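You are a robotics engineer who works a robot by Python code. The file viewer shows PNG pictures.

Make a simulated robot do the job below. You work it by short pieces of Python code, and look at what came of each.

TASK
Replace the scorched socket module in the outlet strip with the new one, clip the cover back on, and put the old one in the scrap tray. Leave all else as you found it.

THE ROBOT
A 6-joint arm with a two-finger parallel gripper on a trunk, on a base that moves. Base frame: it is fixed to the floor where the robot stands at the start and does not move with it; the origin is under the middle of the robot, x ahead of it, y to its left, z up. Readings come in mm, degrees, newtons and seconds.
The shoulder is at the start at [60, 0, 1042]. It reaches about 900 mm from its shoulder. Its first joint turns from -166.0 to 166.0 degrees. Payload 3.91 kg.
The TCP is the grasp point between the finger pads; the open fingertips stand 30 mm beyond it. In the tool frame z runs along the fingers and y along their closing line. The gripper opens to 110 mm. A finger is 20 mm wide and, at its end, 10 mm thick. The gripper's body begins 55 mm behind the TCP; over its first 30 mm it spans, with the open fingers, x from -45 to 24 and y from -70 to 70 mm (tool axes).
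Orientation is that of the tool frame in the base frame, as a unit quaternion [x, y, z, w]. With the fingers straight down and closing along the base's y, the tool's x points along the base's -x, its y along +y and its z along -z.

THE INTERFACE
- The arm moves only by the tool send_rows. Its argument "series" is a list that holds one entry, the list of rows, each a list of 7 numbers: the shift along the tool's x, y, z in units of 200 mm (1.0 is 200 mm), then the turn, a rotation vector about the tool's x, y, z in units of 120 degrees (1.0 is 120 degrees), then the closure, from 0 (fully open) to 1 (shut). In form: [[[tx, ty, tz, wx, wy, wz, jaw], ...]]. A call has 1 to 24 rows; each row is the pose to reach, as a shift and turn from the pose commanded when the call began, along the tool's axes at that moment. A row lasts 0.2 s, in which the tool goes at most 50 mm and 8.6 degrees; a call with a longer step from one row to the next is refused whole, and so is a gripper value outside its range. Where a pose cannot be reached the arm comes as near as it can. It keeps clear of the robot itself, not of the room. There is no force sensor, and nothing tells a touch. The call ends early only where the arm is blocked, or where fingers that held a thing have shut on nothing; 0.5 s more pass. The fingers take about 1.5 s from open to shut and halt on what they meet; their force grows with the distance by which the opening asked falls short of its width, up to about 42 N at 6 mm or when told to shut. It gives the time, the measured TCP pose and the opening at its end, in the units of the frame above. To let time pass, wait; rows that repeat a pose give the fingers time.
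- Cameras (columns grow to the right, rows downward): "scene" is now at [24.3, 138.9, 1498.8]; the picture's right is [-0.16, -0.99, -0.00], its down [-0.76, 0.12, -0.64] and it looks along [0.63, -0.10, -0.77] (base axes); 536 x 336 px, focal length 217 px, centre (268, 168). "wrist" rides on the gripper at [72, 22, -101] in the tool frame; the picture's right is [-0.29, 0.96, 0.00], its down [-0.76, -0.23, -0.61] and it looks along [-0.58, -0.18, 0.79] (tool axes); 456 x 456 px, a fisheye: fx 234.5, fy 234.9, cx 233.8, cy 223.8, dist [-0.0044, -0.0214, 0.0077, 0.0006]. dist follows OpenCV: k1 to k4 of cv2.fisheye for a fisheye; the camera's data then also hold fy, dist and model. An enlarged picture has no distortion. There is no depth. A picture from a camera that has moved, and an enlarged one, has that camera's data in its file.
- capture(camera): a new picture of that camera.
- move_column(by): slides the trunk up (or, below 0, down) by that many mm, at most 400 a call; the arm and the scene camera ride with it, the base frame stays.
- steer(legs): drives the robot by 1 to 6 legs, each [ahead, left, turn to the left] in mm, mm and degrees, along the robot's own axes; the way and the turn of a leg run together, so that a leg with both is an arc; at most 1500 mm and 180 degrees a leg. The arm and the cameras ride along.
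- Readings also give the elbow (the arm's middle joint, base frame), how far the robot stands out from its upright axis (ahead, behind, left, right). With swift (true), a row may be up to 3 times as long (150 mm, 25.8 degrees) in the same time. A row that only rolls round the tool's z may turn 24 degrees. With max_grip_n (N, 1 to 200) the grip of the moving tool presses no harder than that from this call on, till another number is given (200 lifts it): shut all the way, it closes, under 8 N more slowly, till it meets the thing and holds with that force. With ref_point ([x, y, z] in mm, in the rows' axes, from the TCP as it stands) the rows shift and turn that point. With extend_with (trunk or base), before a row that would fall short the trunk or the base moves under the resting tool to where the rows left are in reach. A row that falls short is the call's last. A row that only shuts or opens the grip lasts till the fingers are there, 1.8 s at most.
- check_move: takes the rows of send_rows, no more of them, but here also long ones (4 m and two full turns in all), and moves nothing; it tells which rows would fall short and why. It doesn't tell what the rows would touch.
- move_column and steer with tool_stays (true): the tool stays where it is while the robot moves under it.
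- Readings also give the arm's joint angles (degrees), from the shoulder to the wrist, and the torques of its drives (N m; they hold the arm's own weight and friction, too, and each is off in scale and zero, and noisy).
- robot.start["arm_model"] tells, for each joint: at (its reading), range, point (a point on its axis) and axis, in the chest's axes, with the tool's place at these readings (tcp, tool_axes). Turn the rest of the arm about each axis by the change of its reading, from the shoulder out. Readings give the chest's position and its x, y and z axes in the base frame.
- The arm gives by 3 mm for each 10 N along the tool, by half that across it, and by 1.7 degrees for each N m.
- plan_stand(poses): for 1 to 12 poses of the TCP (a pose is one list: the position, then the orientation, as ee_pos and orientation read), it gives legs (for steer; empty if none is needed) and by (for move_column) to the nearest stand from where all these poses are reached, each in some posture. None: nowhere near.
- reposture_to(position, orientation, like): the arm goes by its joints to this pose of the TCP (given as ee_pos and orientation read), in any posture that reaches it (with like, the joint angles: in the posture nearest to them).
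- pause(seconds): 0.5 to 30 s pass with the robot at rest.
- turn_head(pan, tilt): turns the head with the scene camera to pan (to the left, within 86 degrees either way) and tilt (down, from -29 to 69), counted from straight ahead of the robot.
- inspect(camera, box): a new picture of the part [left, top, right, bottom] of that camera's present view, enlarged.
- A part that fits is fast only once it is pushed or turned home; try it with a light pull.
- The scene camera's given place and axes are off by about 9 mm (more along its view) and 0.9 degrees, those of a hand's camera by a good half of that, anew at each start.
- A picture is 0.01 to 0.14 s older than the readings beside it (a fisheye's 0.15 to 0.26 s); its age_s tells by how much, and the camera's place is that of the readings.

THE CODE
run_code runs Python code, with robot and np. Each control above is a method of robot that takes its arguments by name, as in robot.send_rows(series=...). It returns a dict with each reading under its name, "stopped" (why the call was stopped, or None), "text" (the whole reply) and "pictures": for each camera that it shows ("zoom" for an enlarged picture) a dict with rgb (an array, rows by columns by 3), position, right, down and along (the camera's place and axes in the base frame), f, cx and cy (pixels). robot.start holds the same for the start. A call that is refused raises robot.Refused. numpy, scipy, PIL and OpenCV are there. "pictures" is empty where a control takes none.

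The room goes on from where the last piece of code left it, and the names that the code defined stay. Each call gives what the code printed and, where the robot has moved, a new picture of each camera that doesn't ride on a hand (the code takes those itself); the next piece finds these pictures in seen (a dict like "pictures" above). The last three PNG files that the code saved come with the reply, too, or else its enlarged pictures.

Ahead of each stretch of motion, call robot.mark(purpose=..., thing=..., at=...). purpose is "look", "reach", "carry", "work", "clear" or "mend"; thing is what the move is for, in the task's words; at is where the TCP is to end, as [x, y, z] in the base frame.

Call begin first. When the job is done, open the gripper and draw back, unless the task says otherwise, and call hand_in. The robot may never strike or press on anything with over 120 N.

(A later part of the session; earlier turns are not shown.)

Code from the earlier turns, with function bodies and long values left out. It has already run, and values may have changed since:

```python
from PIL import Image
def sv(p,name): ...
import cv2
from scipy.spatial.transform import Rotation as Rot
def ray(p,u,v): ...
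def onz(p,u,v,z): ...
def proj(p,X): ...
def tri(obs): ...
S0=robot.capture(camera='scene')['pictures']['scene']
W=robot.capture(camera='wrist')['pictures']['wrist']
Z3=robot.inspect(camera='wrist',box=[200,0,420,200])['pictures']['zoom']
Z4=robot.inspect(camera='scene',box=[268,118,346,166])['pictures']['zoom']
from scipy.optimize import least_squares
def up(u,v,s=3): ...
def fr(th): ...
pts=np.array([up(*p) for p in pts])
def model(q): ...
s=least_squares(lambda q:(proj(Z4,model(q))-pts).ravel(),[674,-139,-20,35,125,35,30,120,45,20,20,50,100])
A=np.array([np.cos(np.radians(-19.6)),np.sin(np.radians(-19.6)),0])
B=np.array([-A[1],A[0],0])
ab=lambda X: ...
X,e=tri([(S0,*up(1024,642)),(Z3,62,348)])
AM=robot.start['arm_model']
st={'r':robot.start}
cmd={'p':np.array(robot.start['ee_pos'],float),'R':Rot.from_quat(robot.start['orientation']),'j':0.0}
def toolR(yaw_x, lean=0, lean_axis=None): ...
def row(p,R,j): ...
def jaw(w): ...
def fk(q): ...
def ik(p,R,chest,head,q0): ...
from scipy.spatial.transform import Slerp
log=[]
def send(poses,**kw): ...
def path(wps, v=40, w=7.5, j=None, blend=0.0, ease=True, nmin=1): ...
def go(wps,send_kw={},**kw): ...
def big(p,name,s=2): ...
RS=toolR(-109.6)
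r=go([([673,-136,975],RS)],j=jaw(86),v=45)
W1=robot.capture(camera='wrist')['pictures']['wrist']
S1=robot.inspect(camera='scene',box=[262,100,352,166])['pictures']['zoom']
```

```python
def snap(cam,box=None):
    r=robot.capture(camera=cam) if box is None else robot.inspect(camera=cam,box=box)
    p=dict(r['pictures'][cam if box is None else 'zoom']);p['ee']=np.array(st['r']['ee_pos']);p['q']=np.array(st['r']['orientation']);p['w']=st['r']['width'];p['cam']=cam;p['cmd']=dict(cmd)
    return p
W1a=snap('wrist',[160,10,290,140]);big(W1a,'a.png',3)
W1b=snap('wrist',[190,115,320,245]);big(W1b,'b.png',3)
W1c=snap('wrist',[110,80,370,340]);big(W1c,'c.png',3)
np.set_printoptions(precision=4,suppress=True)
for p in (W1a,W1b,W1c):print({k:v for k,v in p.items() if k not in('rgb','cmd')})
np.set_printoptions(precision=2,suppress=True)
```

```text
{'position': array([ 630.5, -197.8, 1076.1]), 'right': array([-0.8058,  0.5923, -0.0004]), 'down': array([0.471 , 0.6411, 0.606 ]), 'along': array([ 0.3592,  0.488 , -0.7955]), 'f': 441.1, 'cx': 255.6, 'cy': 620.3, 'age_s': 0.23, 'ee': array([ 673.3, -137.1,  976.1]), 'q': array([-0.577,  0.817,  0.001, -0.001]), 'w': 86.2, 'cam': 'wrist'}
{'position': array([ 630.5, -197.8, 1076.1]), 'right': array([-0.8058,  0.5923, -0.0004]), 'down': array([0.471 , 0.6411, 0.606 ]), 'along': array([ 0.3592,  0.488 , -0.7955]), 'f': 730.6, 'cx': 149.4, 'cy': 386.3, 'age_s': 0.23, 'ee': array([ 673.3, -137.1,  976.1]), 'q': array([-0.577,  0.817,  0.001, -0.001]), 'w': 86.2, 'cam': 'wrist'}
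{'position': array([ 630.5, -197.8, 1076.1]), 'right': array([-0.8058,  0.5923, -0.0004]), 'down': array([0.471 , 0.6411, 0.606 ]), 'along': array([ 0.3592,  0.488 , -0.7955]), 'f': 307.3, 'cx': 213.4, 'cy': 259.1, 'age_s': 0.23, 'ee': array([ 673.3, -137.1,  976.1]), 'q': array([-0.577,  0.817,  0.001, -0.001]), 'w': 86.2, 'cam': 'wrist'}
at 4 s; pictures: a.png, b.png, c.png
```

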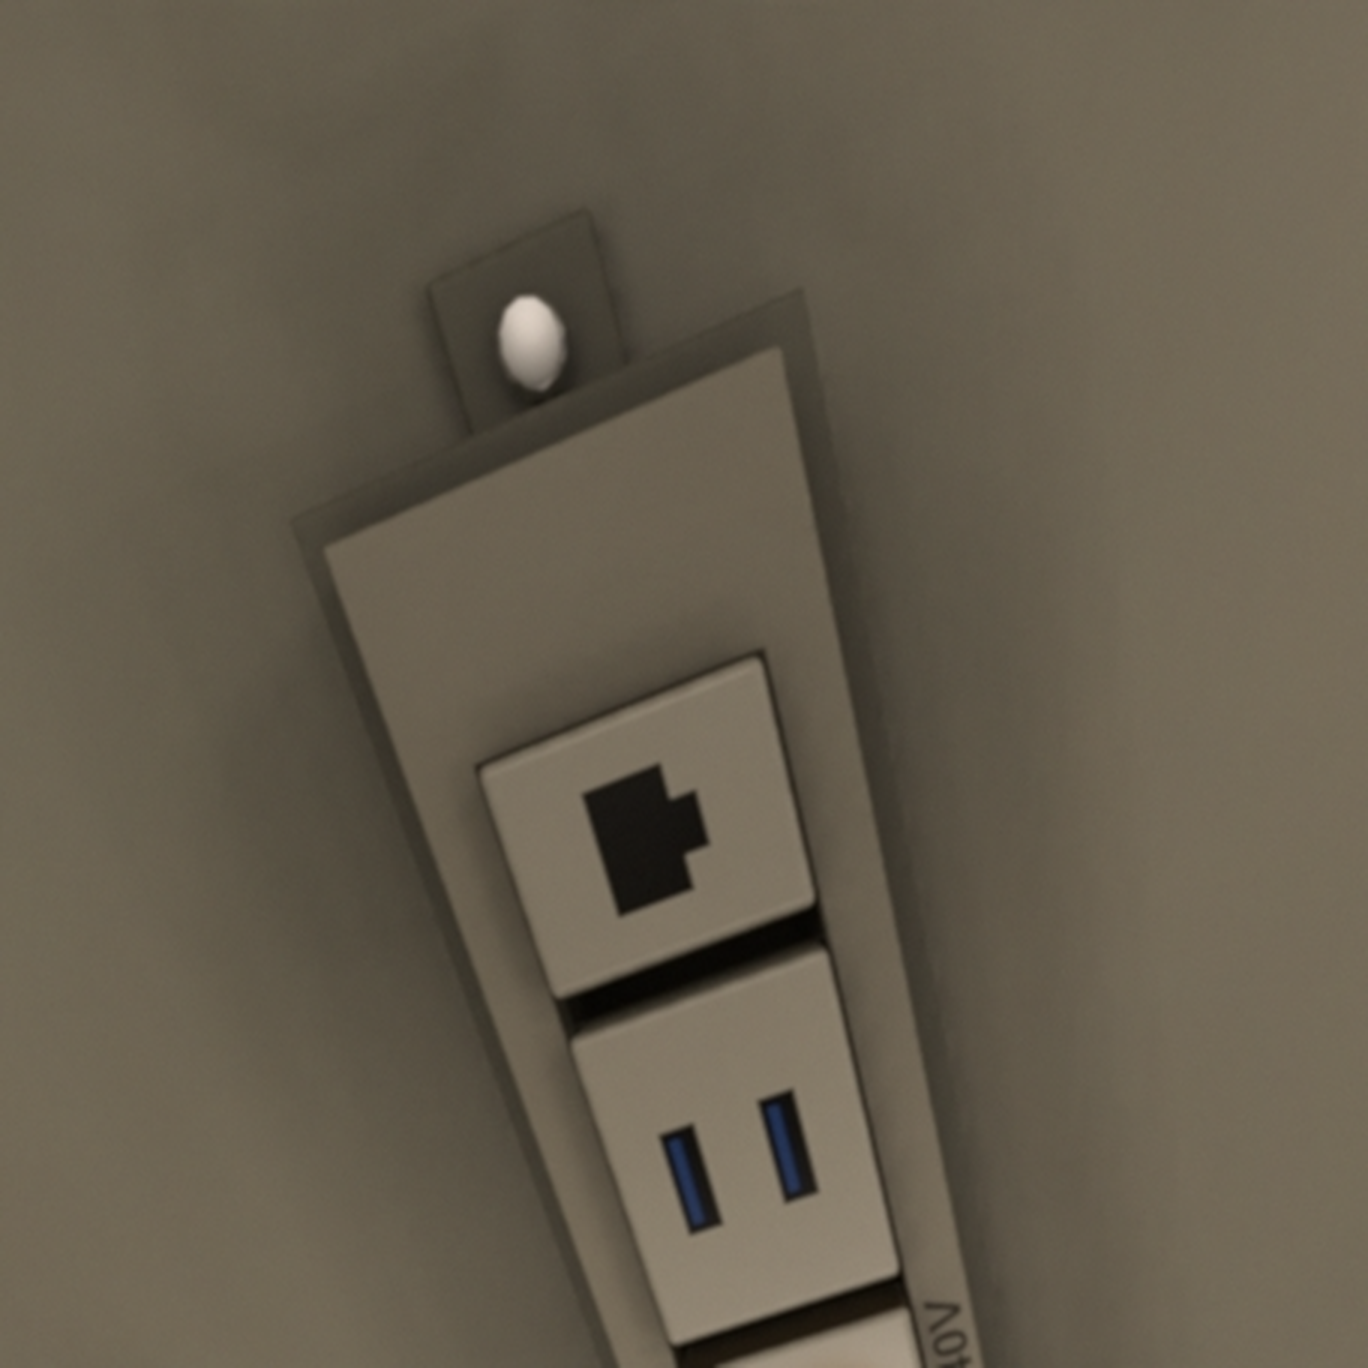

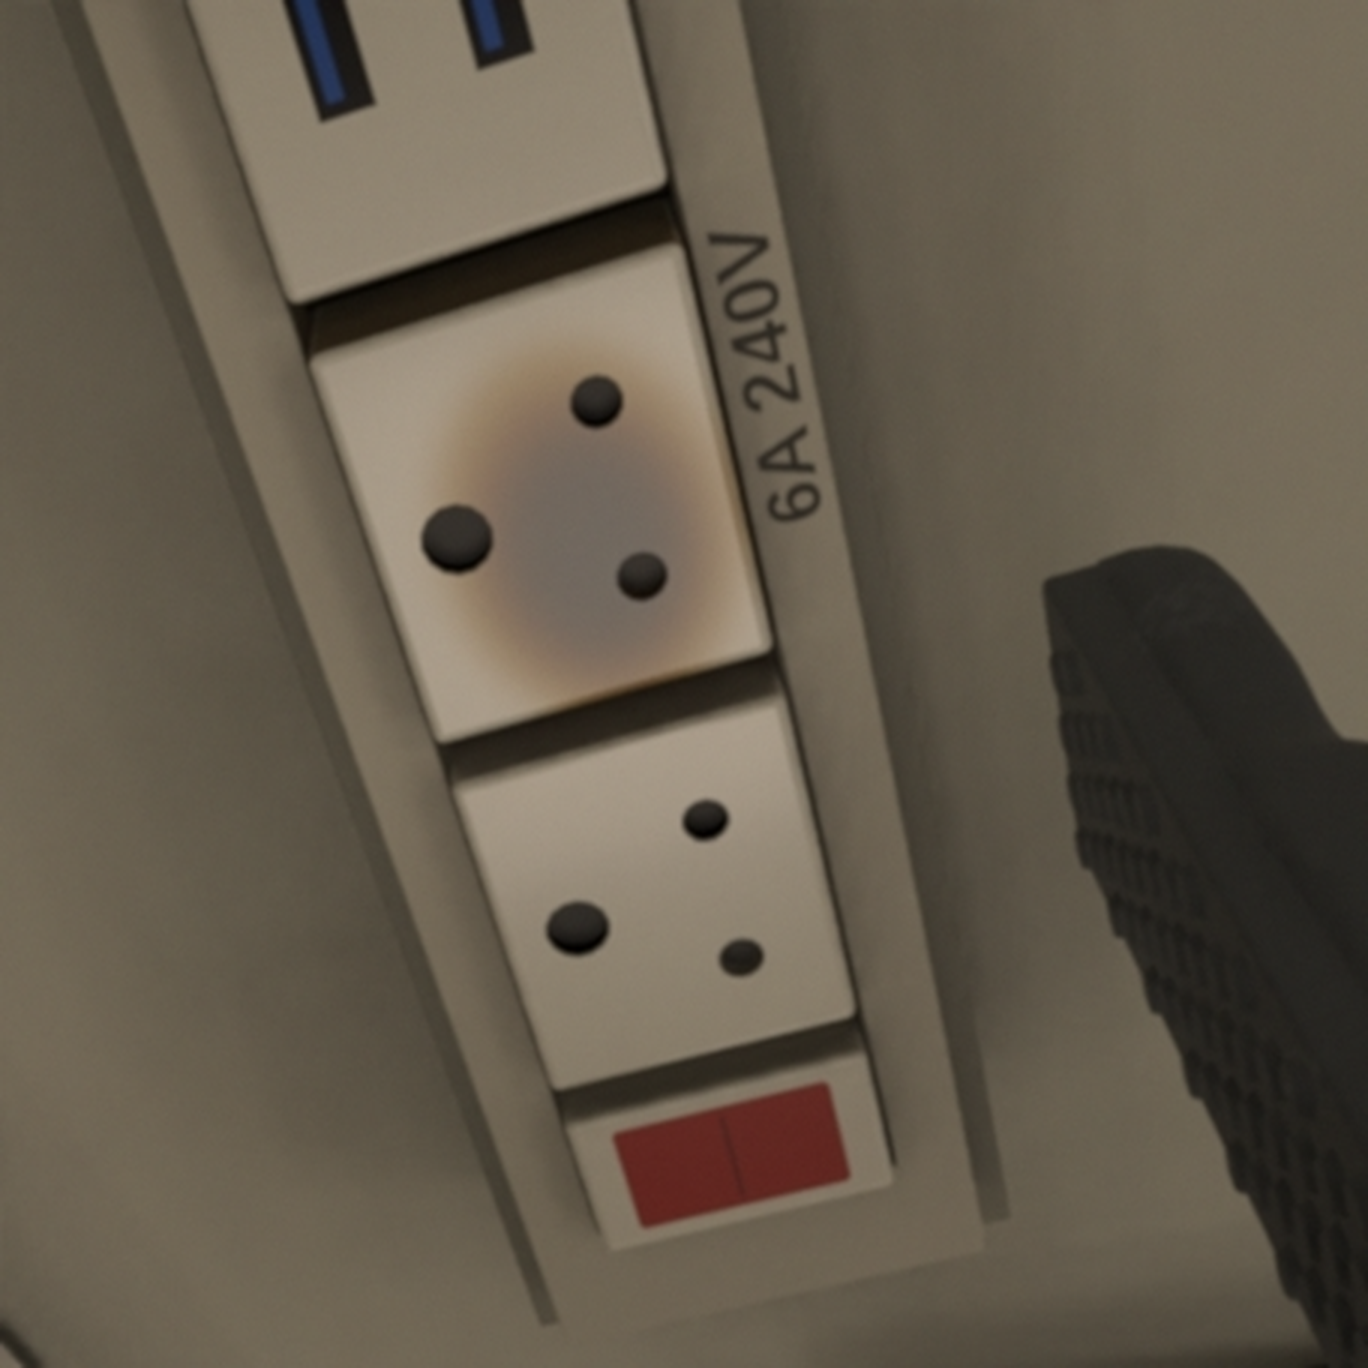

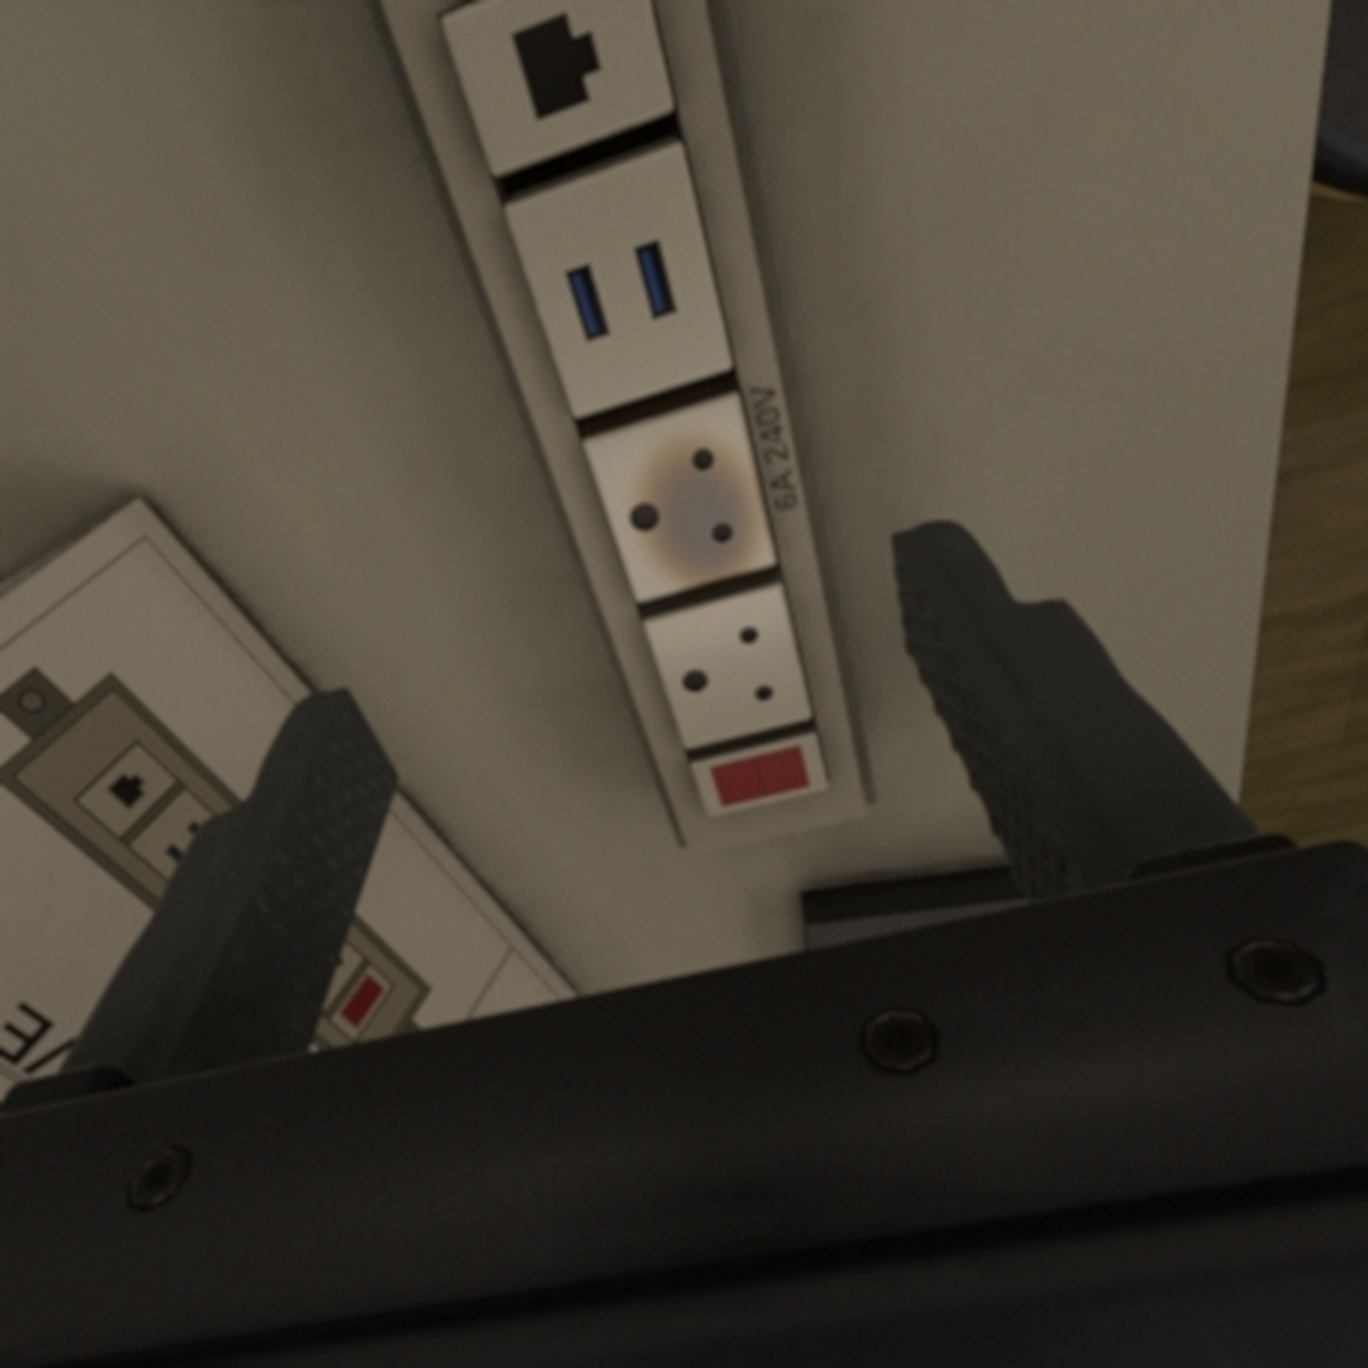

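```python
PAR={} # name:(init,prior sigma)
def addp(**k):
    for n,v in k.items(): PAR[n]=v
for c,(sp,sr) in dict(w=(3.5,0.4),s=(7,0.7)).items():
    for i in range(3): PAR[f'{c}t{i}']=(0,sp);PAR[f'{c}r{i}']=(0,sr)
addp(x=(673,50),y=(-136,50),z=(818,30),th=(-19.6,5),hw=(34,9),hl=(126,9),hh=(35,9),cw=(29,9),cl=(121,9),ch=(46,9),mw=(19.5,9),mh=(51,9),ha=(10,9),pa=(-7,9),pb=(9,9),fx=(10,.5),fz=(30,.5),fy=(0,.5))
for i,v in enumerate([101,81,76,33,28,-15,-20,-63,-68,-95]): PAR[f'e{i}']=(v,20)
OBS=[];VAL={}
def cor(p,V=None):
    V=V or VAL;c=p['cam'][0];M=np.stack([p['right'],p['down'],p['along']],1)
    U,_,Vt=np.linalg.svd(M);M=U@Vt
    M2=M@Rot.from_rotvec(np.radians([V[f'{c}r{i}'] for i in range(3)])).as_matrix()
    q=dict(p);q.update(position=np.array(p['position'])+M@[V[f'{c}t{i}'] for i in range(3)],right=M2[:,0],down=M2[:,1],along=M2[:,2]);return q
def SP(V,a,b,z,k=''): return fr(np.radians(V['th'+k]))@[a,b,z]+[V['x'+k],V['y'+k],V['z'+k]]
def feat(n,k=''):
    sa={'B':1,'F':-1};sb={'L':1,'R':-1}
    t,c=n.split('.')
    if t=='h0': return lambda V:SP(V,sa[c[0]]*V['hw'],sb[c[1]]*V['hl'],0,k)
    if t=='h': return lambda V:SP(V,sa[c[0]]*V['hw'],sb[c[1]]*V['hl'],V['hh'],k)
    if t=='c': return lambda V:SP(V,sa[c[0]]*V['cw'],sb[c[1]]*V['cl'],V['ch'],k)
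    if t=='c0': return lambda V:SP(V,sa[c[0]]*V['cw'],sb[c[1]]*V['cl'],V['hh'],k)
    i=int(t[1]);mid=lambda V:(V[f'e{2*i}']+V[f'e{2*i+1}'])/2
    if c=='e': return lambda V:SP(V,V['ha'],mid(V),V['mh'],k)
    if c in('l','r'): return lambda V:SP(V,V['pa'],mid(V)+sb[c.upper()]*V['pb'],V['mh'],k)
    return lambda V:SP(V,sa[c[0]]*V['mw'],V[f'e{2*i+(c[1]=="R")}'],V['mh'],k)
# tool frame from the wrist picture's (finer) axes
M0=np.stack([W['right'],W['down'],W['along']],1);R0=Rot.from_quat(robot.start['orientation']).as_matrix()
M1=np.stack([W1['right'],W1['down'],W1['along']],1);R1=Rot.from_quat(W1a['q']).as_matrix()
CT=Rot.from_matrix([R0.T@M0,R1.T@M1]).mean().as_matrix()
CP=(R0.T@(W['position']-robot.start['ee_pos'])+R1.T@(W1['position']-W1a['ee']))/2
print(R0.T@(W['position']-robot.start['ee_pos']),R1.T@(W1['position']-W1a['ee']))
def toolT(p):
    if p['cam']=='wrist':
        R=np.stack([p['right'],p['down'],p['along']],1)@CT.T;return R,p['position']-R@CP
    return Rot.from_quat(p['q']).as_matrix(),p['ee']
def view(v,sg=0.4):
    for i in range(3):PAR[f'{v}d{i}']=(0,sg)
def ob(p,d,v,s=3,sig=0.7,k=''):
    if f'{v}d0' not in PAR:view(v)
    for n,uv in d.items():
        f=feat(n,k);OBS.append((p,(lambda V,f=f:f(V)+[V[f'{v}d{i}'] for i in range(3)]),np.array(up(*uv,s)),sig,v+':'+n))
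def obf(p,d,s=3,sig=1.0):
    R,t=toolT(p)
    for (sx,sy),uv in d.items():
        OBS.append((p,(lambda V,sx=sx,sy=sy:R@[sx*V['fx'],sy*(p['w']/2+V['fy']),V['fz']]+t),np.array(up(*uv,s)),sig,f'fing{sx}{sy}'))
def solve(show=1.8):
    N=list(PAR);x0=np.array([PAR[n][0] for n in N],float);sg=np.array([PAR[n][1] for n in N],float)
    def f(x):
        V=dict(zip(N,x));cc={};o=[]
        for p,fn,uv,sig,_ in OBS:
            if id(p) not in cc:cc[id(p)]=cor(p,V)
            o.append((proj(cc[id(p)],fn(V))[0]-uv)/sig)
        return np.r_[np.concatenate(o),(x-x0)/sg]
    s=least_squares(f,[VAL.get(n,PAR[n][0]) for n in N],loss='soft_l1',f_scale=2)
    sd=np.sqrt(np.diag(np.linalg.inv(s.jac.T@s.jac)));VAL.update(zip(N,s.x))
    print(' '.join(f'{n}={v:.2f}({e:.2f})' for n,v,e in zip(N,s.x,sd)))
    res=s.fun[:2*len(OBS)].reshape(-1,2);print('rms',res.std(),[(o[4],r.round(1)) for o,r in zip(OBS,res) if np.abs(r).max()>show])
Z4['cam']='scene'
ob(Z4,{'h0.FL':(184,667),'h0.FR':(1393,824),'h.FL':(189,549),'h.FR':(1432,707),'h.BL':(237,336),'h.BR':(1429,479),'c.FL':(221,494),'c.FR':(1417,648),'c.BL':(260,313),'c.BR':(1413,450),'c0.FR':(1410,686),'m2.BL':(701,378),'m2.BR':(908,402),'m2.FL':(685,503),'m2.FR':(899,529),'m0.BL':(344,335),'m0.FL':(320,457),'m4.BR':(1298,449),'m4.FR':(1296,578),'m2.e':(802,416),'m2.r':(842,479),'m2.l':(750,468),'m1.e':(568,387),'m1.l':(513,439),'m1.r':(605,450)},'v0')
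ob(W1a,{'h.BR':(290,521),'h.FR':(803,288),'c.BR':(324,548),'c.FR':(779,345),'m4.BR':(479,772),'m4.FR':(761,653),'m4.BL':(557,999),'m4.FL':(816,903),'m3.BR':(571,1040),'m3.FR':(826,944),'m3.BL':(674,1347),'m3.FL':(900,1272)},'v1')
ob(W1b,{'m3.BL':(294,305),'m3.FL':(668,183),'m2.BR':(309,358),'m2.FR':(682,241),'m2.BL':(441,744),'m2.FL':(772,650),'m2.e':(457,538),'m2.r':(596,401),'m2.l':(642,576),'m1.BR':(455,789),'m1.FR':(780,698),'m1.BL':(557,1091),'m1.FL':(856,1015),'m1.e':(577,927),'m1.r':(705,819),'m1.l':(741,957),'m0.BL':(611,1250),'m0.FL':(893,1182),'c.FL':(984,1250),'h.FL':(1010,1217),'h.BL':(541,1326)},'v1')
obf(W1c,{(1,1):(892,536),(-1,1):(906,645),(1,-1):(347,688),(-1,-1):(398,776)})
solve()
S1.update(cam='scene',ee=W1a['ee'],q=W1a['q'],w=86.2)
R,t=toolT(W1a)
print((proj(cor(S1),[R@[sx*10,43.1+dy,30]+t for sx in(-1,1) for dy in (0,5,10)])+.5)*2-.5)
```

```text
[  69.7   20.6 -100.1] [ 71.57  20.32 -99.91]
wt0=2.14(0.74) wr0=0.07(0.16) wt1=-2.63(0.61) wr1=0.65(0.26) wt2=1.91(1.72) wr2=0.37(0.22) st0=-1.30(4.71) sr0=-0.86(0.26) st1=2.84(4.66) sr1=-0.44(0.26) st2=1.79(6.57) sr2=-0.05(0.20) x=664.74(0.87) y=-127.52(1.14) z=802.54(3.07) th=-19.40(0.26) hw=33.54(0.32) hl=126.66(1.11) hh=35.12(0.62) cw=28.53(0.29) cl=121.05(1.07) ch=46.70(0.69) mw=18.60(0.17) mh=52.06(0.68) ha=10.21(0.19) pa=-7.09(0.14) pb=9.49(0.14) fx=9.43(0.26) fz=29.92(0.50) fy=0.34(0.48) e0=101.94(0.92) e1=81.00(20.00) e2=75.37(0.70) e3=32.37(0.38) e4=26.73(0.32) e5=-16.66(0.27) e6=-21.98(0.30) e7=-65.65(0.63) e8=-70.54(0.66) e9=-96.14(0.86) v0d0=0.00(0.40) v0d1=-0.00(0.40) v0d2=0.01(0.40) v1d0=-0.00(0.40) v1d1=0.01(0.40) v1d2=-0.01(0.40)
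rms 0.5780939671925052 [('v0:c0.FR', array([-2.7, -0.1])), ('v1:m1.FR', array([ 1.9, -0.5]))]
[[567.25 282.3 ]
 [566.4  290.96]
 [565.53 299.68]
 [620.92 288.52]
 [620.27 297.22]
 [619.6  305.99]]
at 4 s; pictures: none, as the robot has not moved
```

```python
RS=toolR(-109.4)
robot.mark(purpose='reach',thing='cover',at=[665,-128,872])
r=go([([665,-127.7,910],RS)],j=jaw(80),v=30)
W2=snap('wrist');
W2a=snap('wrist',[140,0,300,160]);big(W2a,'a.png',3)
W2b=snap('wrist',[160,130,320,290]);big(W2b,'b.png',3)
S2=snap('scene',[268,112,346,160]);big(S2,'c.png',3)
W2c=snap('wrist',[130,110,330,310])
R2=Rot.from_quat(W2['q']).as_matrix();print(R2.T@(W2['position']-W2['ee']),RS.inv().apply(W2['position']-cmd['p']),r['chest position'])
```

```text
t 4.7 pos [665.7, -126.4, 910.5] err [0.7 1.3 0.5] dR [-0.04, 0.25, -0.14] w 79.8 stop None 
  q [11.9, 61.5, 0.0, 45.4, -0.1, 73.2, -82.4] tau [0.13, -24.3, -0.19, -6.28, -0.03, -0.01, -0.1]
[ 73.75  20.45 -99.46] [  72.04   20.01 -100.2 ] [1.7, 0.3, 1041.9]
at 5 s; pictures: scene, a.png, b.png, c.png
```

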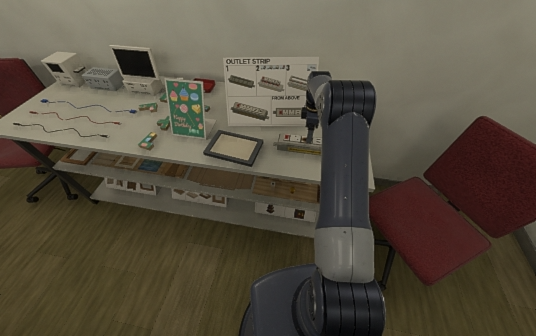

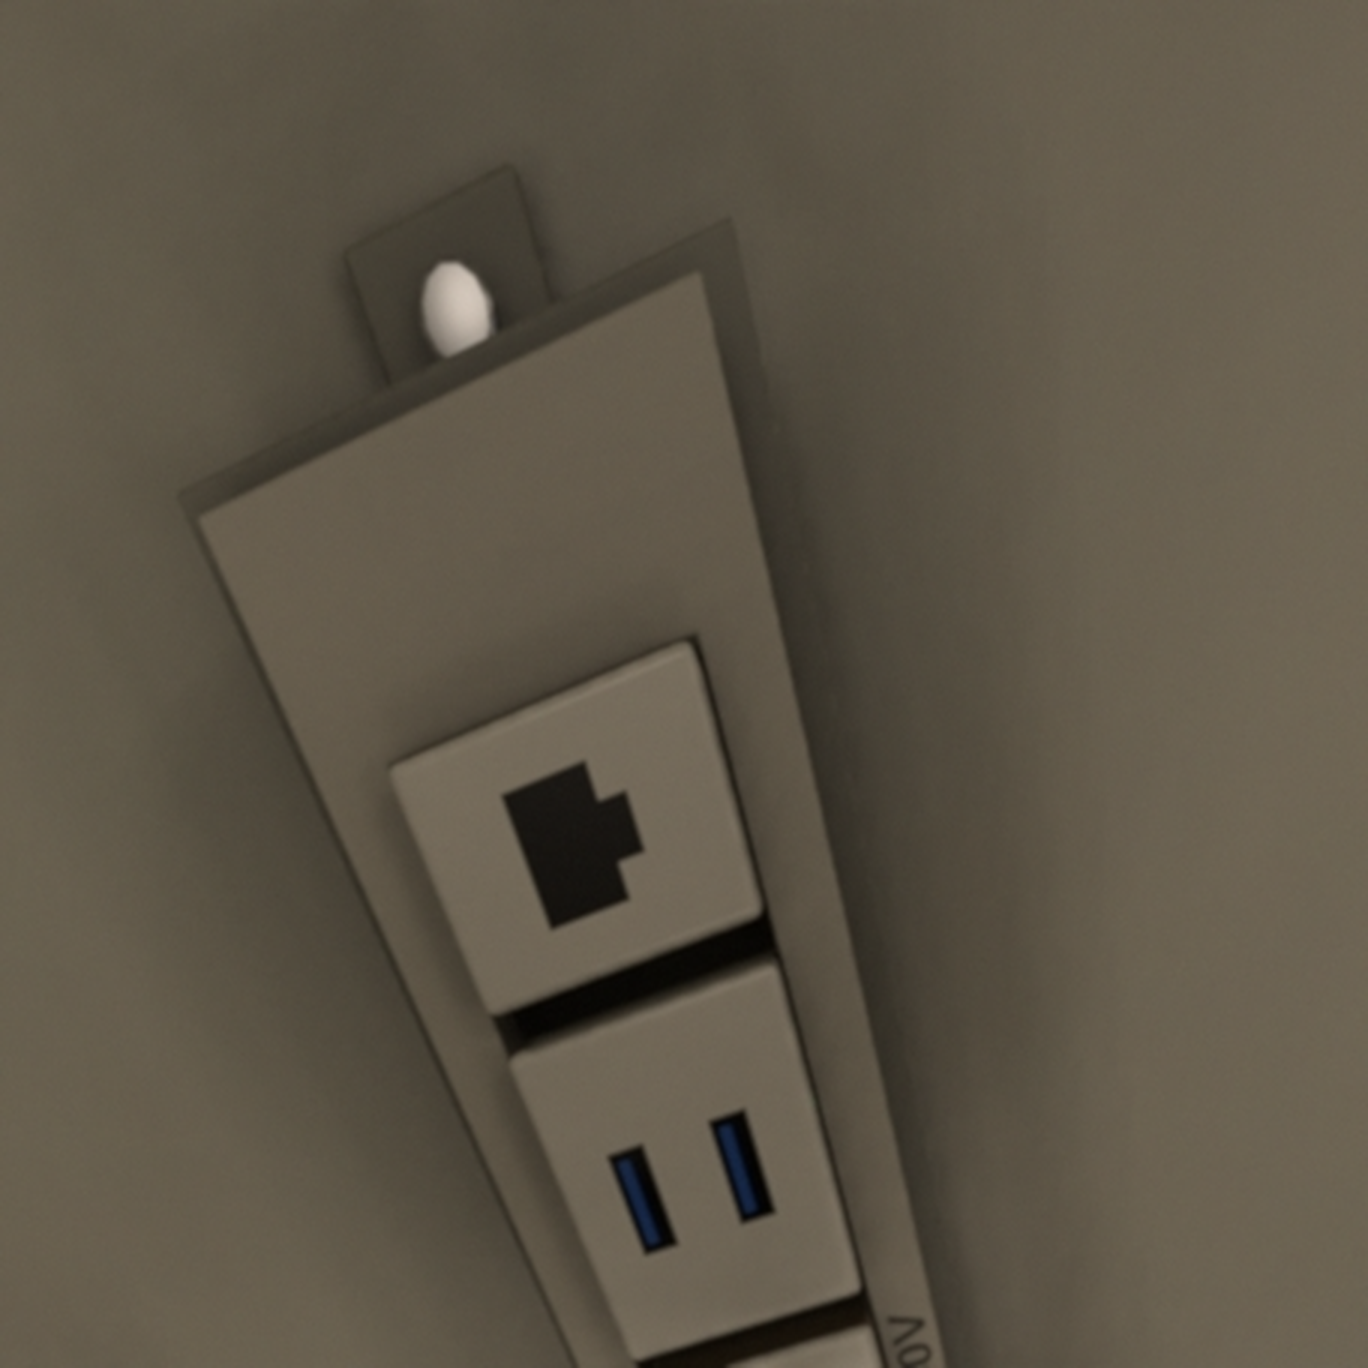

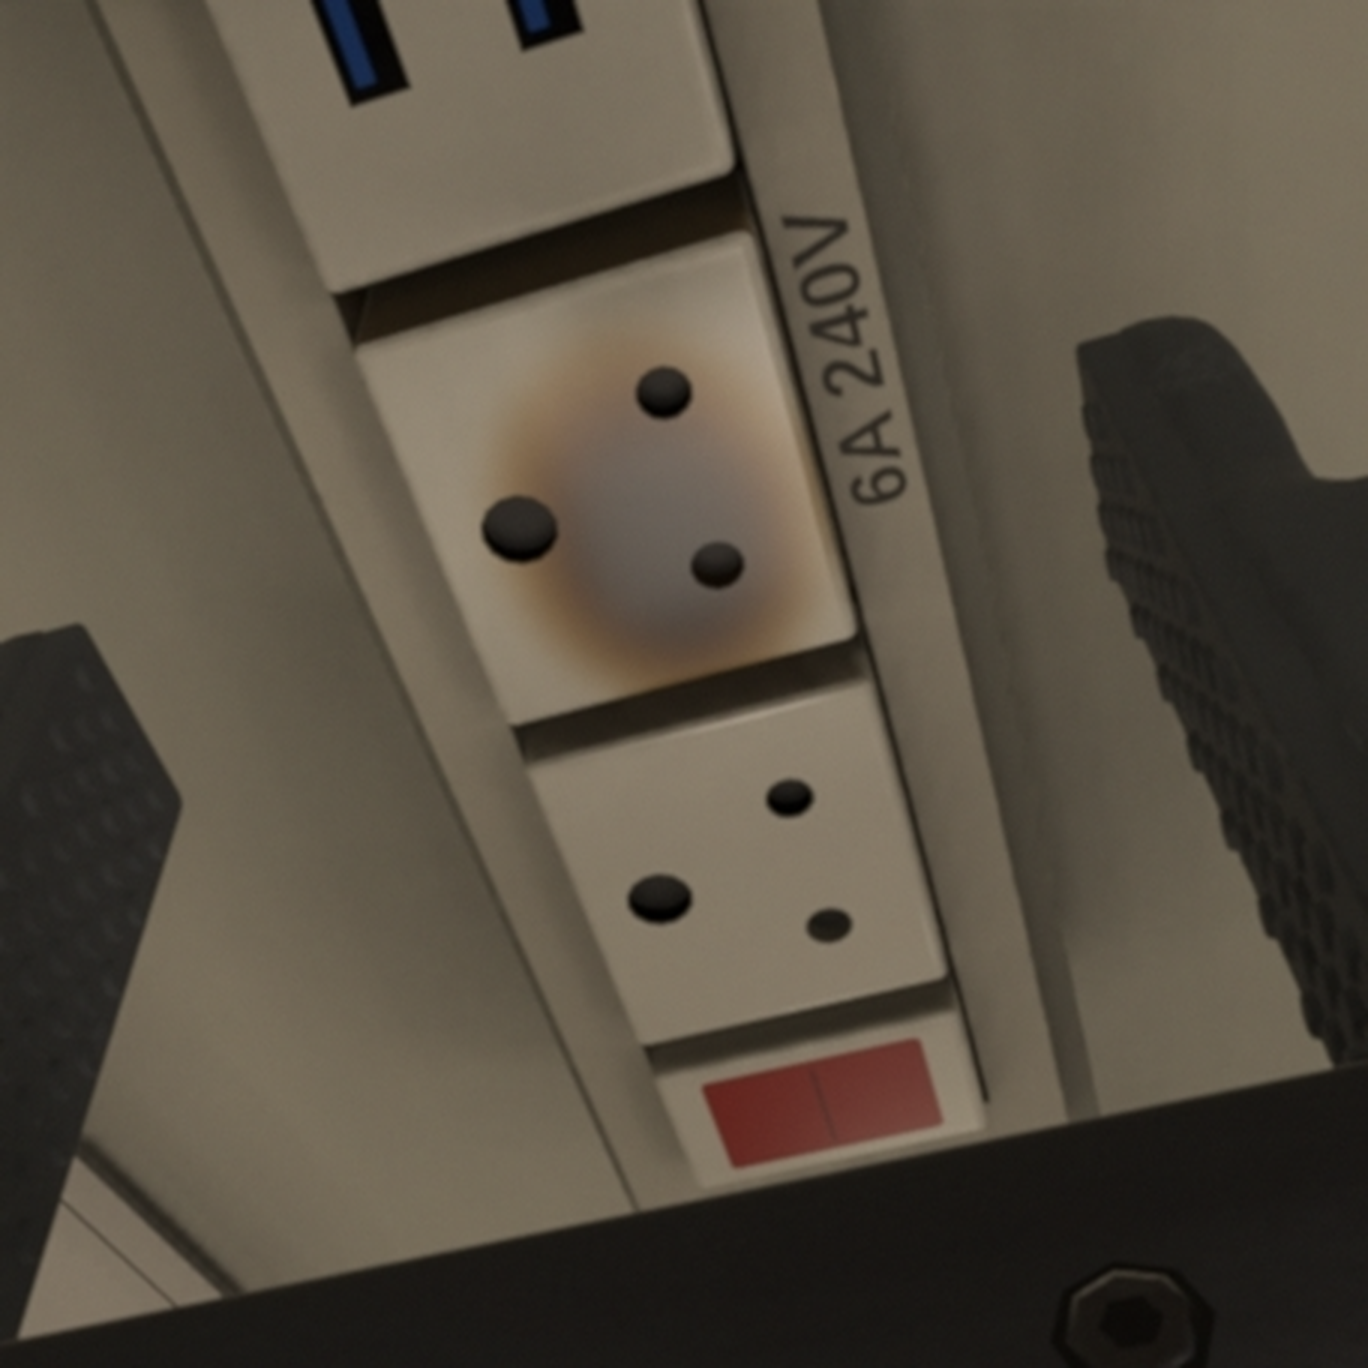

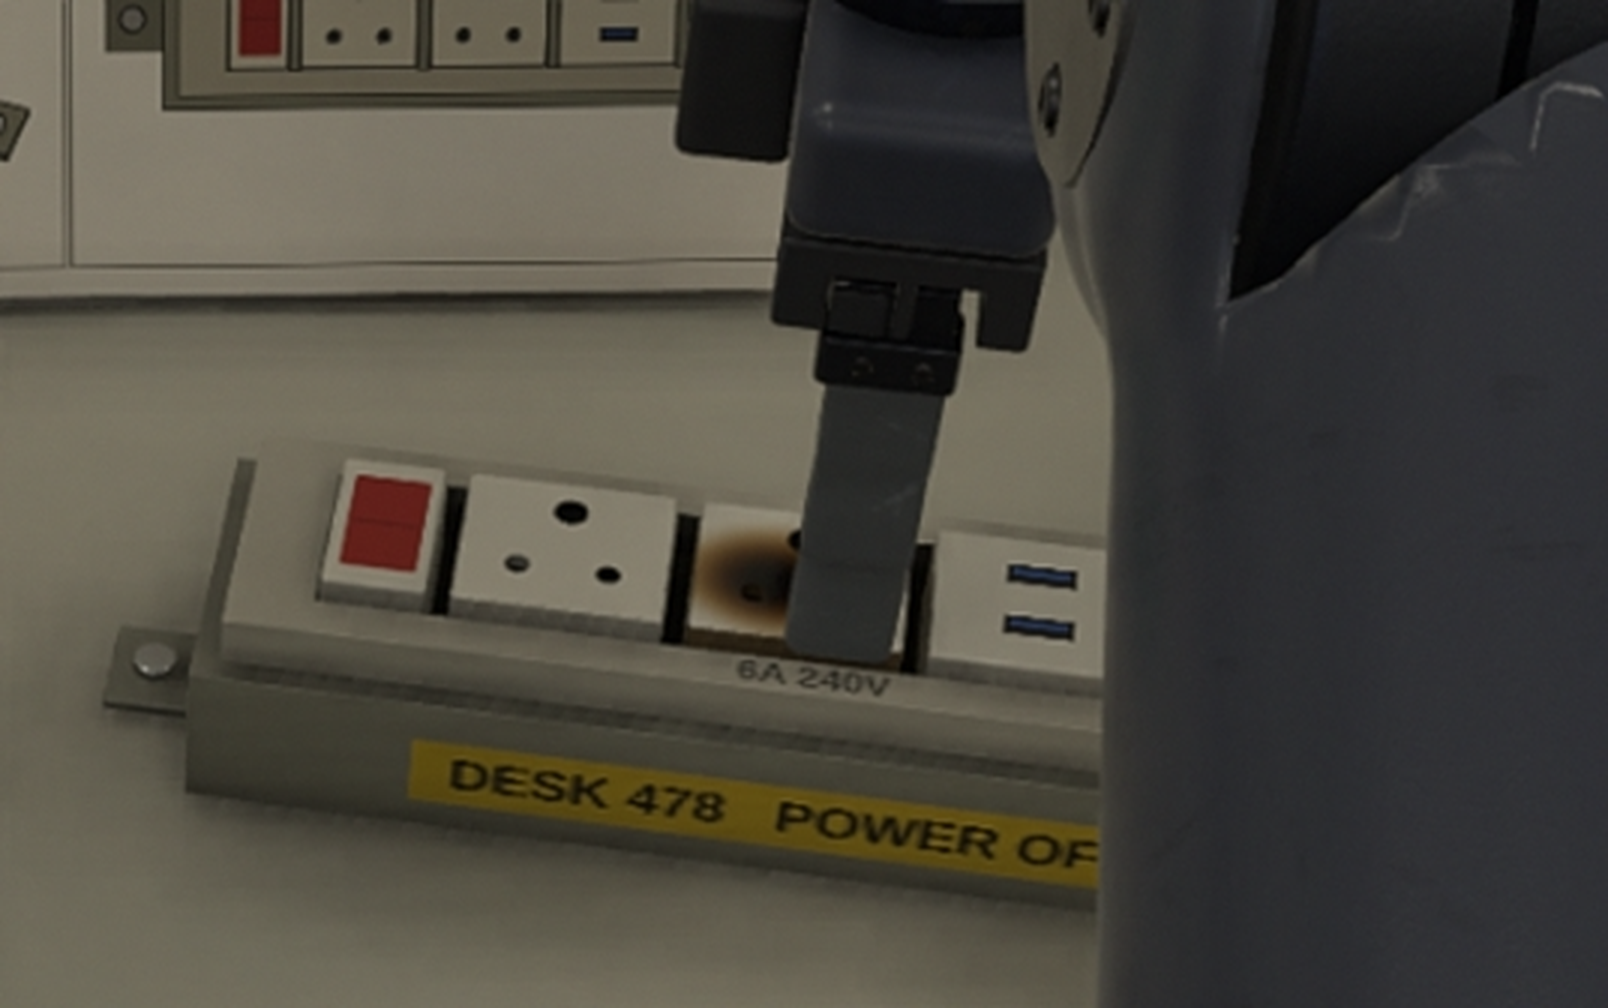

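```python
CP=np.array([72.2,20.0,-100.5])
OBS[:]=[o for o in OBS if not o[4].startswith('fing') and o[4]!='v0:c0.FR']
obf(W1c,{(1,1):(892,536),(-1,1):(906,645),(1,-1):(347,688),(-1,-1):(398,776)})
ob(W2a,{'h.BR':(177,494),'h.FR':(733,217),'c.BR':(197,517),'c.FR':(701,270),'m4.BR':(388,768),'m4.FR':(691,640),'m4.BL':(493,1018),'m4.FL':(763,913),'m3.BR':(509,1057),'m3.FR':(776,958),'m3.BL':(637,1362),'m3.FL':(861,1291)},'v2')
ob(W2b,{'m3.BL':(333,295),'m3.FL':(736,169),'m2.BR':(355,347),'m2.FR':(751,229),'m2.BL':(513,728),'m2.FL':(858,633),'m2.e':(519,528),'m2.r':(663,392),'m2.l':(717,564),'m1.BR':(529,767),'m1.FR':(869,677),'m1.BL':(646,1046),'m1.FL':(947,974),'m1.e':(660,898),'m1.r':(789,797),'m1.l':(829,925),'m0.BL':(703,1188),'m0.FL':(987,1127)},'v2')
obf(W2b,{(1,1):(1076,347),(-1,1):(1108,565),(1,-1):(81,622),(-1,-1):(183,802)},sig=1.4)
solve()
def rel(p,k=''):
    R,t=toolT(p);F=fr(np.radians(VAL['th'+k]));o=np.array([VAL['x'+k],VAL['y'+k],VAL['z'+k]])
    print('TCP in strip',F.T@(t-o),'tips',F.T@(t+R@[0,0,VAL['fz']]-o),'rot',np.degrees((Rot.from_matrix(F.T@R)*toolR(-90).inv()).as_rotvec()))
rel(W2)
R,t=toolT(W2)
print((proj(cor(S2),[R@[sx*10,39.9+dy,30]+t for sx in(-1,1) for dy in (0,5,10)])+.5)*3-.5)
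print((proj(cor(S2),[feat(n)(VAL) for n in('m1.e','m1.l','m1.r')])+.5)*3-.5)
```

```text
wt0=2.61(0.53) wr0=0.09(0.13) wt1=-1.92(0.51) wr1=0.81(0.19) wt2=3.53(1.75) wr2=0.34(0.15) st0=-6.33(4.92) sr0=-1.02(0.28) st1=8.25(5.08) sr1=-0.64(0.26) st2=-18.58(9.46) sr2=-0.14(0.16) x=665.85(0.81) y=-123.51(1.15) z=793.02(3.36) th=-19.27(0.19) hw=34.46(0.41) hl=130.21(1.51) hh=36.03(0.70) cw=29.39(0.36) cl=124.34(1.44) ch=48.16(0.80) mw=19.07(0.22) mh=53.54(0.82) ha=10.54(0.17) pa=-7.21(0.12) pb=9.75(0.14) fx=9.51(0.18) fz=29.94(0.50) fy=0.34(0.48) e0=104.82(1.22) e1=81.00(20.00) e2=77.46(0.91) e3=33.10(0.43) e4=27.41(0.37) e5=-17.24(0.29) e6=-22.68(0.34) e7=-67.60(0.81) e8=-72.55(0.87) e9=-98.84(1.16) v0d0=0.04(0.40) v0d1=-0.03(0.40) v0d2=-0.01(0.40) v1d0=-0.10(0.31) v1d1=-0.20(0.31) v1d2=1.11(0.73) v2d0=0.07(0.30) v2d1=0.23(0.31) v2d2=-1.07(0.72)
rms 0.5144543934879766 []
TCP in strip [  0.17  -4.32 116.42] tips [ 0.01 -4.39 86.48] rot [-0.12  0.3  -0.22]
[[805.21 591.34]
 [803.3  608.43]
 [801.36 625.64]
 [905.66 603.82]
 [904.08 621.01]
 [902.49 638.31]]
[[570.19 513.28]
 [515.54 564.28]
 [607.24 575.59]]
at 5 s; pictures: none, as the robot has not moved
```

```python
for v in('v1','v2'):view(v,0.8)
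view('v0',1.5)
addp(oy=(8,1.5),oz=(28,1.5),ox=(10,.4))
def obs_f(ps,pw,v,d,s=3,sig=1.0):
    # outer tip corners of the +y finger in the scene picture, tool pose from the wrist picture of the same stop
    R,t=toolT(pw)
    for sx,uv in d.items():
        OBS.append((ps,(lambda V,sx=sx:R@[sx*V['ox'],pw['w']/2+V['oy'],V['oz']]+t-[V[f'{v}d{i}'] for i in range(3)]),np.array(up(*uv,s)),sig,f'sf{v}{sx}'))
view('vs',0.05)
ob(S2,{'m1.e':(571,512),'m1.l':(516,563),'m1.r':(608,574),'h0.FL':(187,791),'h.BL':(240,460),'c.FL':(224,619)},'vs')
obs_f(S2,W2,'v2',{-1:(786,649),1:(888,663)})
obs_f(S1,W1a,'v1',{-1:(566,298),1:(621,305)},s=2)
solve();rel(W2)
```

```text
wt0=2.42(0.55) wr0=0.12(0.13) wt1=-1.51(0.49) wr1=0.88(0.20) wt2=1.90(1.26) wr2=0.36(0.15) st0=-2.08(3.74) sr0=-0.78(0.25) st1=6.25(4.31) sr1=-0.51(0.23) st2=0.61(5.92) sr2=-0.17(0.16) x=664.34(0.66) y=-125.81(0.75) z=800.75(1.86) th=-19.25(0.19) hw=33.62(0.25) hl=126.98(0.87) hh=35.09(0.52) cw=28.67(0.23) cl=121.25(0.82) ch=46.96(0.57) mw=18.60(0.13) mh=52.18(0.56) ha=10.29(0.14) pa=-7.03(0.10) pb=9.51(0.10) fx=9.60(0.17) fz=29.74(0.52) fy=0.73(0.36) e0=102.27(0.72) e1=81.00(20.00) e2=75.61(0.55) e3=32.34(0.30) e4=26.78(0.26) e5=-16.77(0.22) e6=-22.08(0.24) e7=-65.90(0.48) e8=-70.73(0.51) e9=-96.38(0.66) v0d0=0.32(1.00) v0d1=0.09(0.35) v0d2=-0.34(0.99) v1d0=-0.05(0.58) v1d1=-0.29(0.58) v1d2=1.75(1.07) v2d0=0.00(0.57) v2d1=0.33(0.58) v2d2=-1.98(1.11) oy=11.67(1.89) oz=29.88(1.65) ox=9.99(0.27) vsd0=0.00(0.05) vsd1=-0.00(0.05) vsd2=0.00(0.05)
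rms 0.5963279947445198 [('sfv2-1', array([ 0.5, -2.1])), ('sfv21', array([ 1. , -2.4])), ('sfv1-1', array([-0.8,  2.2])), ('sfv11', array([-1.4,  1.9]))]
TCP in strip [  0.83  -1.65 108.69] tips [ 0.67 -1.71 78.94] rot [-0.12  0.3  -0.24]
at 5 s; pictures: none, as the robot has not moved
```

```python
def pnp(sel,V=None):
    V=V or VAL
    oo=[o for o in OBS if o[4].startswith(sel+':')]
    X=[feat(o[4].split(':')[1])(V) for o in oo]
    def f(x):
        out=[]
        for o,Xi in zip(oo,X):
            p=dict(o[0]);Rr=Rot.from_rotvec(np.radians(x[3:]));p['position']=p['position']+x[:3]
            for k in('right','down','along'):p[k]=Rr.apply(p[k])
            out.append(proj(p,Xi)[0]-o[2])
        return np.concatenate(out)
    s=least_squares(f,np.zeros(6));print(sel,oo[0][0]['position'],s.x,s.fun.std(),np.sqrt(np.diag(np.linalg.inv(s.jac.T@s.jac)))*s.fun.std())
for v in('v0','v1','v2'):pnp(v)
for p in (W2,W2a,W2b,Z4,S1,S2):print({k:p[k] for k in('position','f','cx','cy','age_s')},p['rgb'].shape)
big(W2,'a.png',3)
for p in(W1,W2):
    p['cam']='wrist';print((proj(cor(p),[feat(n)(VAL) for n in('m1.e','m2.e','c.BR','c.FR')])+.5))
```

```text
v0 [  24.3  138.9 1498.8] [-2.65  0.59 -1.39  0.53  0.91  0.52] 0.3734486087843642 [1.99 2.25 1.99 0.11 0.16 0.1 ]
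v1 [ 630.5 -197.8 1076.1] [-1.76  1.42 -4.35  0.51  0.85  0.25] 0.3881463869169572 [0.5  0.24 0.11 0.06 0.13 0.02]
v2 [ 622.2 -189.  1010.2] [-1.77  1.11 -0.33  0.43  0.89  0.23] 0.32398969609836503 [0.29 0.15 0.07 0.05 0.1  0.02]
{'position': array([ 622.2, -189. , 1010.2]), 'f': 234.5, 'cx': 233.8, 'cy': 223.8, 'age_s': 0.223} (456, 456, 3)
{'position': array([ 622.2, -189. , 1010.2]), 'f': 339.2, 'cx': 266.4, 'cy': 550.4, 'age_s': 0.223} (456, 456, 3)
{'position': array([ 622.2, -189. , 1010.2]), 'f': 603.0, 'cx': 208.4, 'cy': 270.2, 'age_s': 0.223} (456, 456, 3)
{'position': array([  24.3,  138.9, 1498.8]), 'f': 1491.2, 'cx': 0.0, 'cy': 346.7, 'age_s': 0.021} (336, 536, 3)
{'position': array([  25.8,  139.4, 1498.7]), 'f': 1104.7, 'cx': 69.5, 'cy': 346.2, 'age_s': 0.037} (336, 536, 3)
{'position': array([  26. ,  139.4, 1498.7]), 'f': 1491.2, 'cx': 0.0, 'cy': 387.9, 'age_s': 0.03} (336, 536, 3)
[[247.91 199.  ]
 [235.08 159.08]
 [174.88  46.45]
 [235.95  26.76]]
[[238.55 236.77]
 [220.23 188.85]
 [135.38  39.08]
 [218.31   6.82]]
at 5 s; pictures: a.png
```

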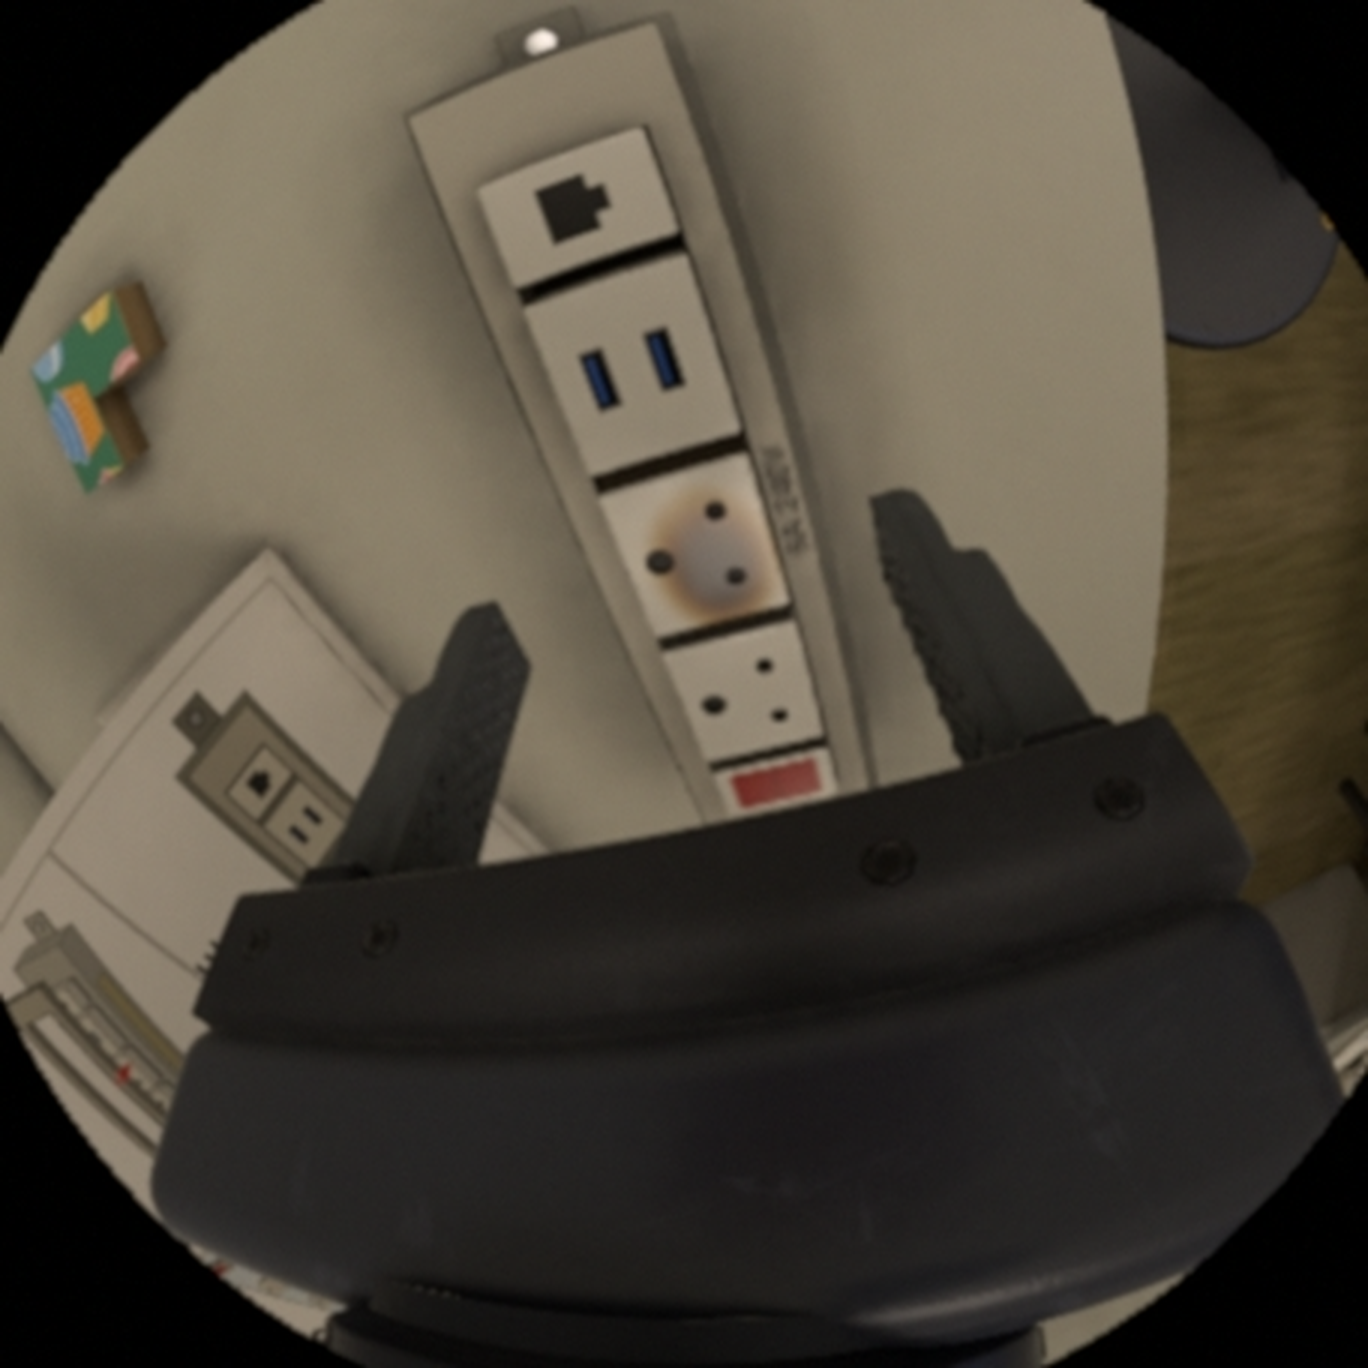

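```python
rr=robot.inspect(camera='wrist',box=[160,130,320,290]);print({k:v for k,v in rr.items() if k!='pictures'})
W2d=rr['pictures']['zoom']
def blob(p,u,v,r=16):
    g=p['rgb'].astype(float).mean(2);u0,v0=int(round(u)),int(round(v))
    P=g[v0-r:v0+r+1,u0-r:u0+r+1];th=(np.percentile(P,70)+np.median(P[r-2:r+3,r-2:r+3]))/2
    n,l=cv2.connectedComponents((P<th).astype(np.uint8));yy,xx=np.nonzero(l==l[r,r]);return np.array([xx.mean()+u0-r,yy.mean()+v0-r])
for p in(W2b,W2d):print(blob(p,*up(660,898)),blob(p,*up(789,797)),p['age_s'])
_cor=cor
def cor(p,V=None):
    V=V or VAL;q=_cor(p,V);k=1+V.get(p['cam'][0]+'f',0)/100;q['f']=p['f']*k
    if 'fy' in p:q['fy']=p['fy']*k
    return q
addp(wf=(0,5),sf=(0,1))
solve();rel(W2)
```

```text
{'stopped': None, 'text': '2.57 times; it has an f, cx and cy of its own', '2.57 times; it has an f, cx and cy of its own': ''}
[219.54 299.45] [262.79 265.69] 0.223
[219.54 299.45] [262.71 265.64] 0.223
wt0=2.41(0.55) wr0=0.11(0.16) wt1=-1.53(0.55) wr1=0.88(0.20) wt2=1.68(1.62) wr2=0.36(0.15) st0=-2.03(3.74) sr0=-0.80(0.26) st1=6.15(4.35) sr1=-0.52(0.25) st2=1.02(6.27) sr2=-0.17(0.16) x=664.34(0.67) y=-125.79(0.75) z=800.63(2.00) th=-19.25(0.20) hw=33.65(0.33) hl=127.11(1.14) hh=35.13(0.56) cw=28.70(0.28) cl=121.37(1.07) ch=47.01(0.64) mw=18.62(0.17) mh=52.24(0.65) ha=10.30(0.15) pa=-7.03(0.11) pb=9.52(0.12) fx=9.61(0.17) fz=29.74(0.52) fy=0.76(0.41) e0=102.36(0.92) e1=81.00(20.00) e2=75.68(0.68) e3=32.37(0.34) e4=26.80(0.30) e5=-16.78(0.25) e6=-22.10(0.28) e7=-65.97(0.62) e8=-70.80(0.65) e9=-96.47(0.86) v0d0=0.30(1.01) v0d1=0.09(0.35) v0d2=-0.33(0.99) v1d0=-0.05(0.58) v1d1=-0.27(0.59) v1d2=1.71(1.07) v2d0=-0.00(0.58) v2d1=0.31(0.59) v2d2=-1.95(1.11) oy=11.68(1.92) oz=29.90(1.66) ox=9.99(0.28) vsd0=0.00(0.05) vsd1=-0.00(0.05) vsd2=0.00(0.05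) wf=0.07(0.56) sf=-0.15(0.81)
rms 0.5964056805833731 [('sfv2-1', array([ 0.5, -2.1])), ('sfv21', array([ 1. , -2.4])), ('sfv1-1', array([-0.8,  2.2])), ('sfv11', array([-1.3,  1.9]))]
TCP in strip [  0.83  -1.67 108.81] tips [ 0.68 -1.74 79.06] rot [-0.12  0.3  -0.24]
at 5 s; pictures: 033_zoom.png
```

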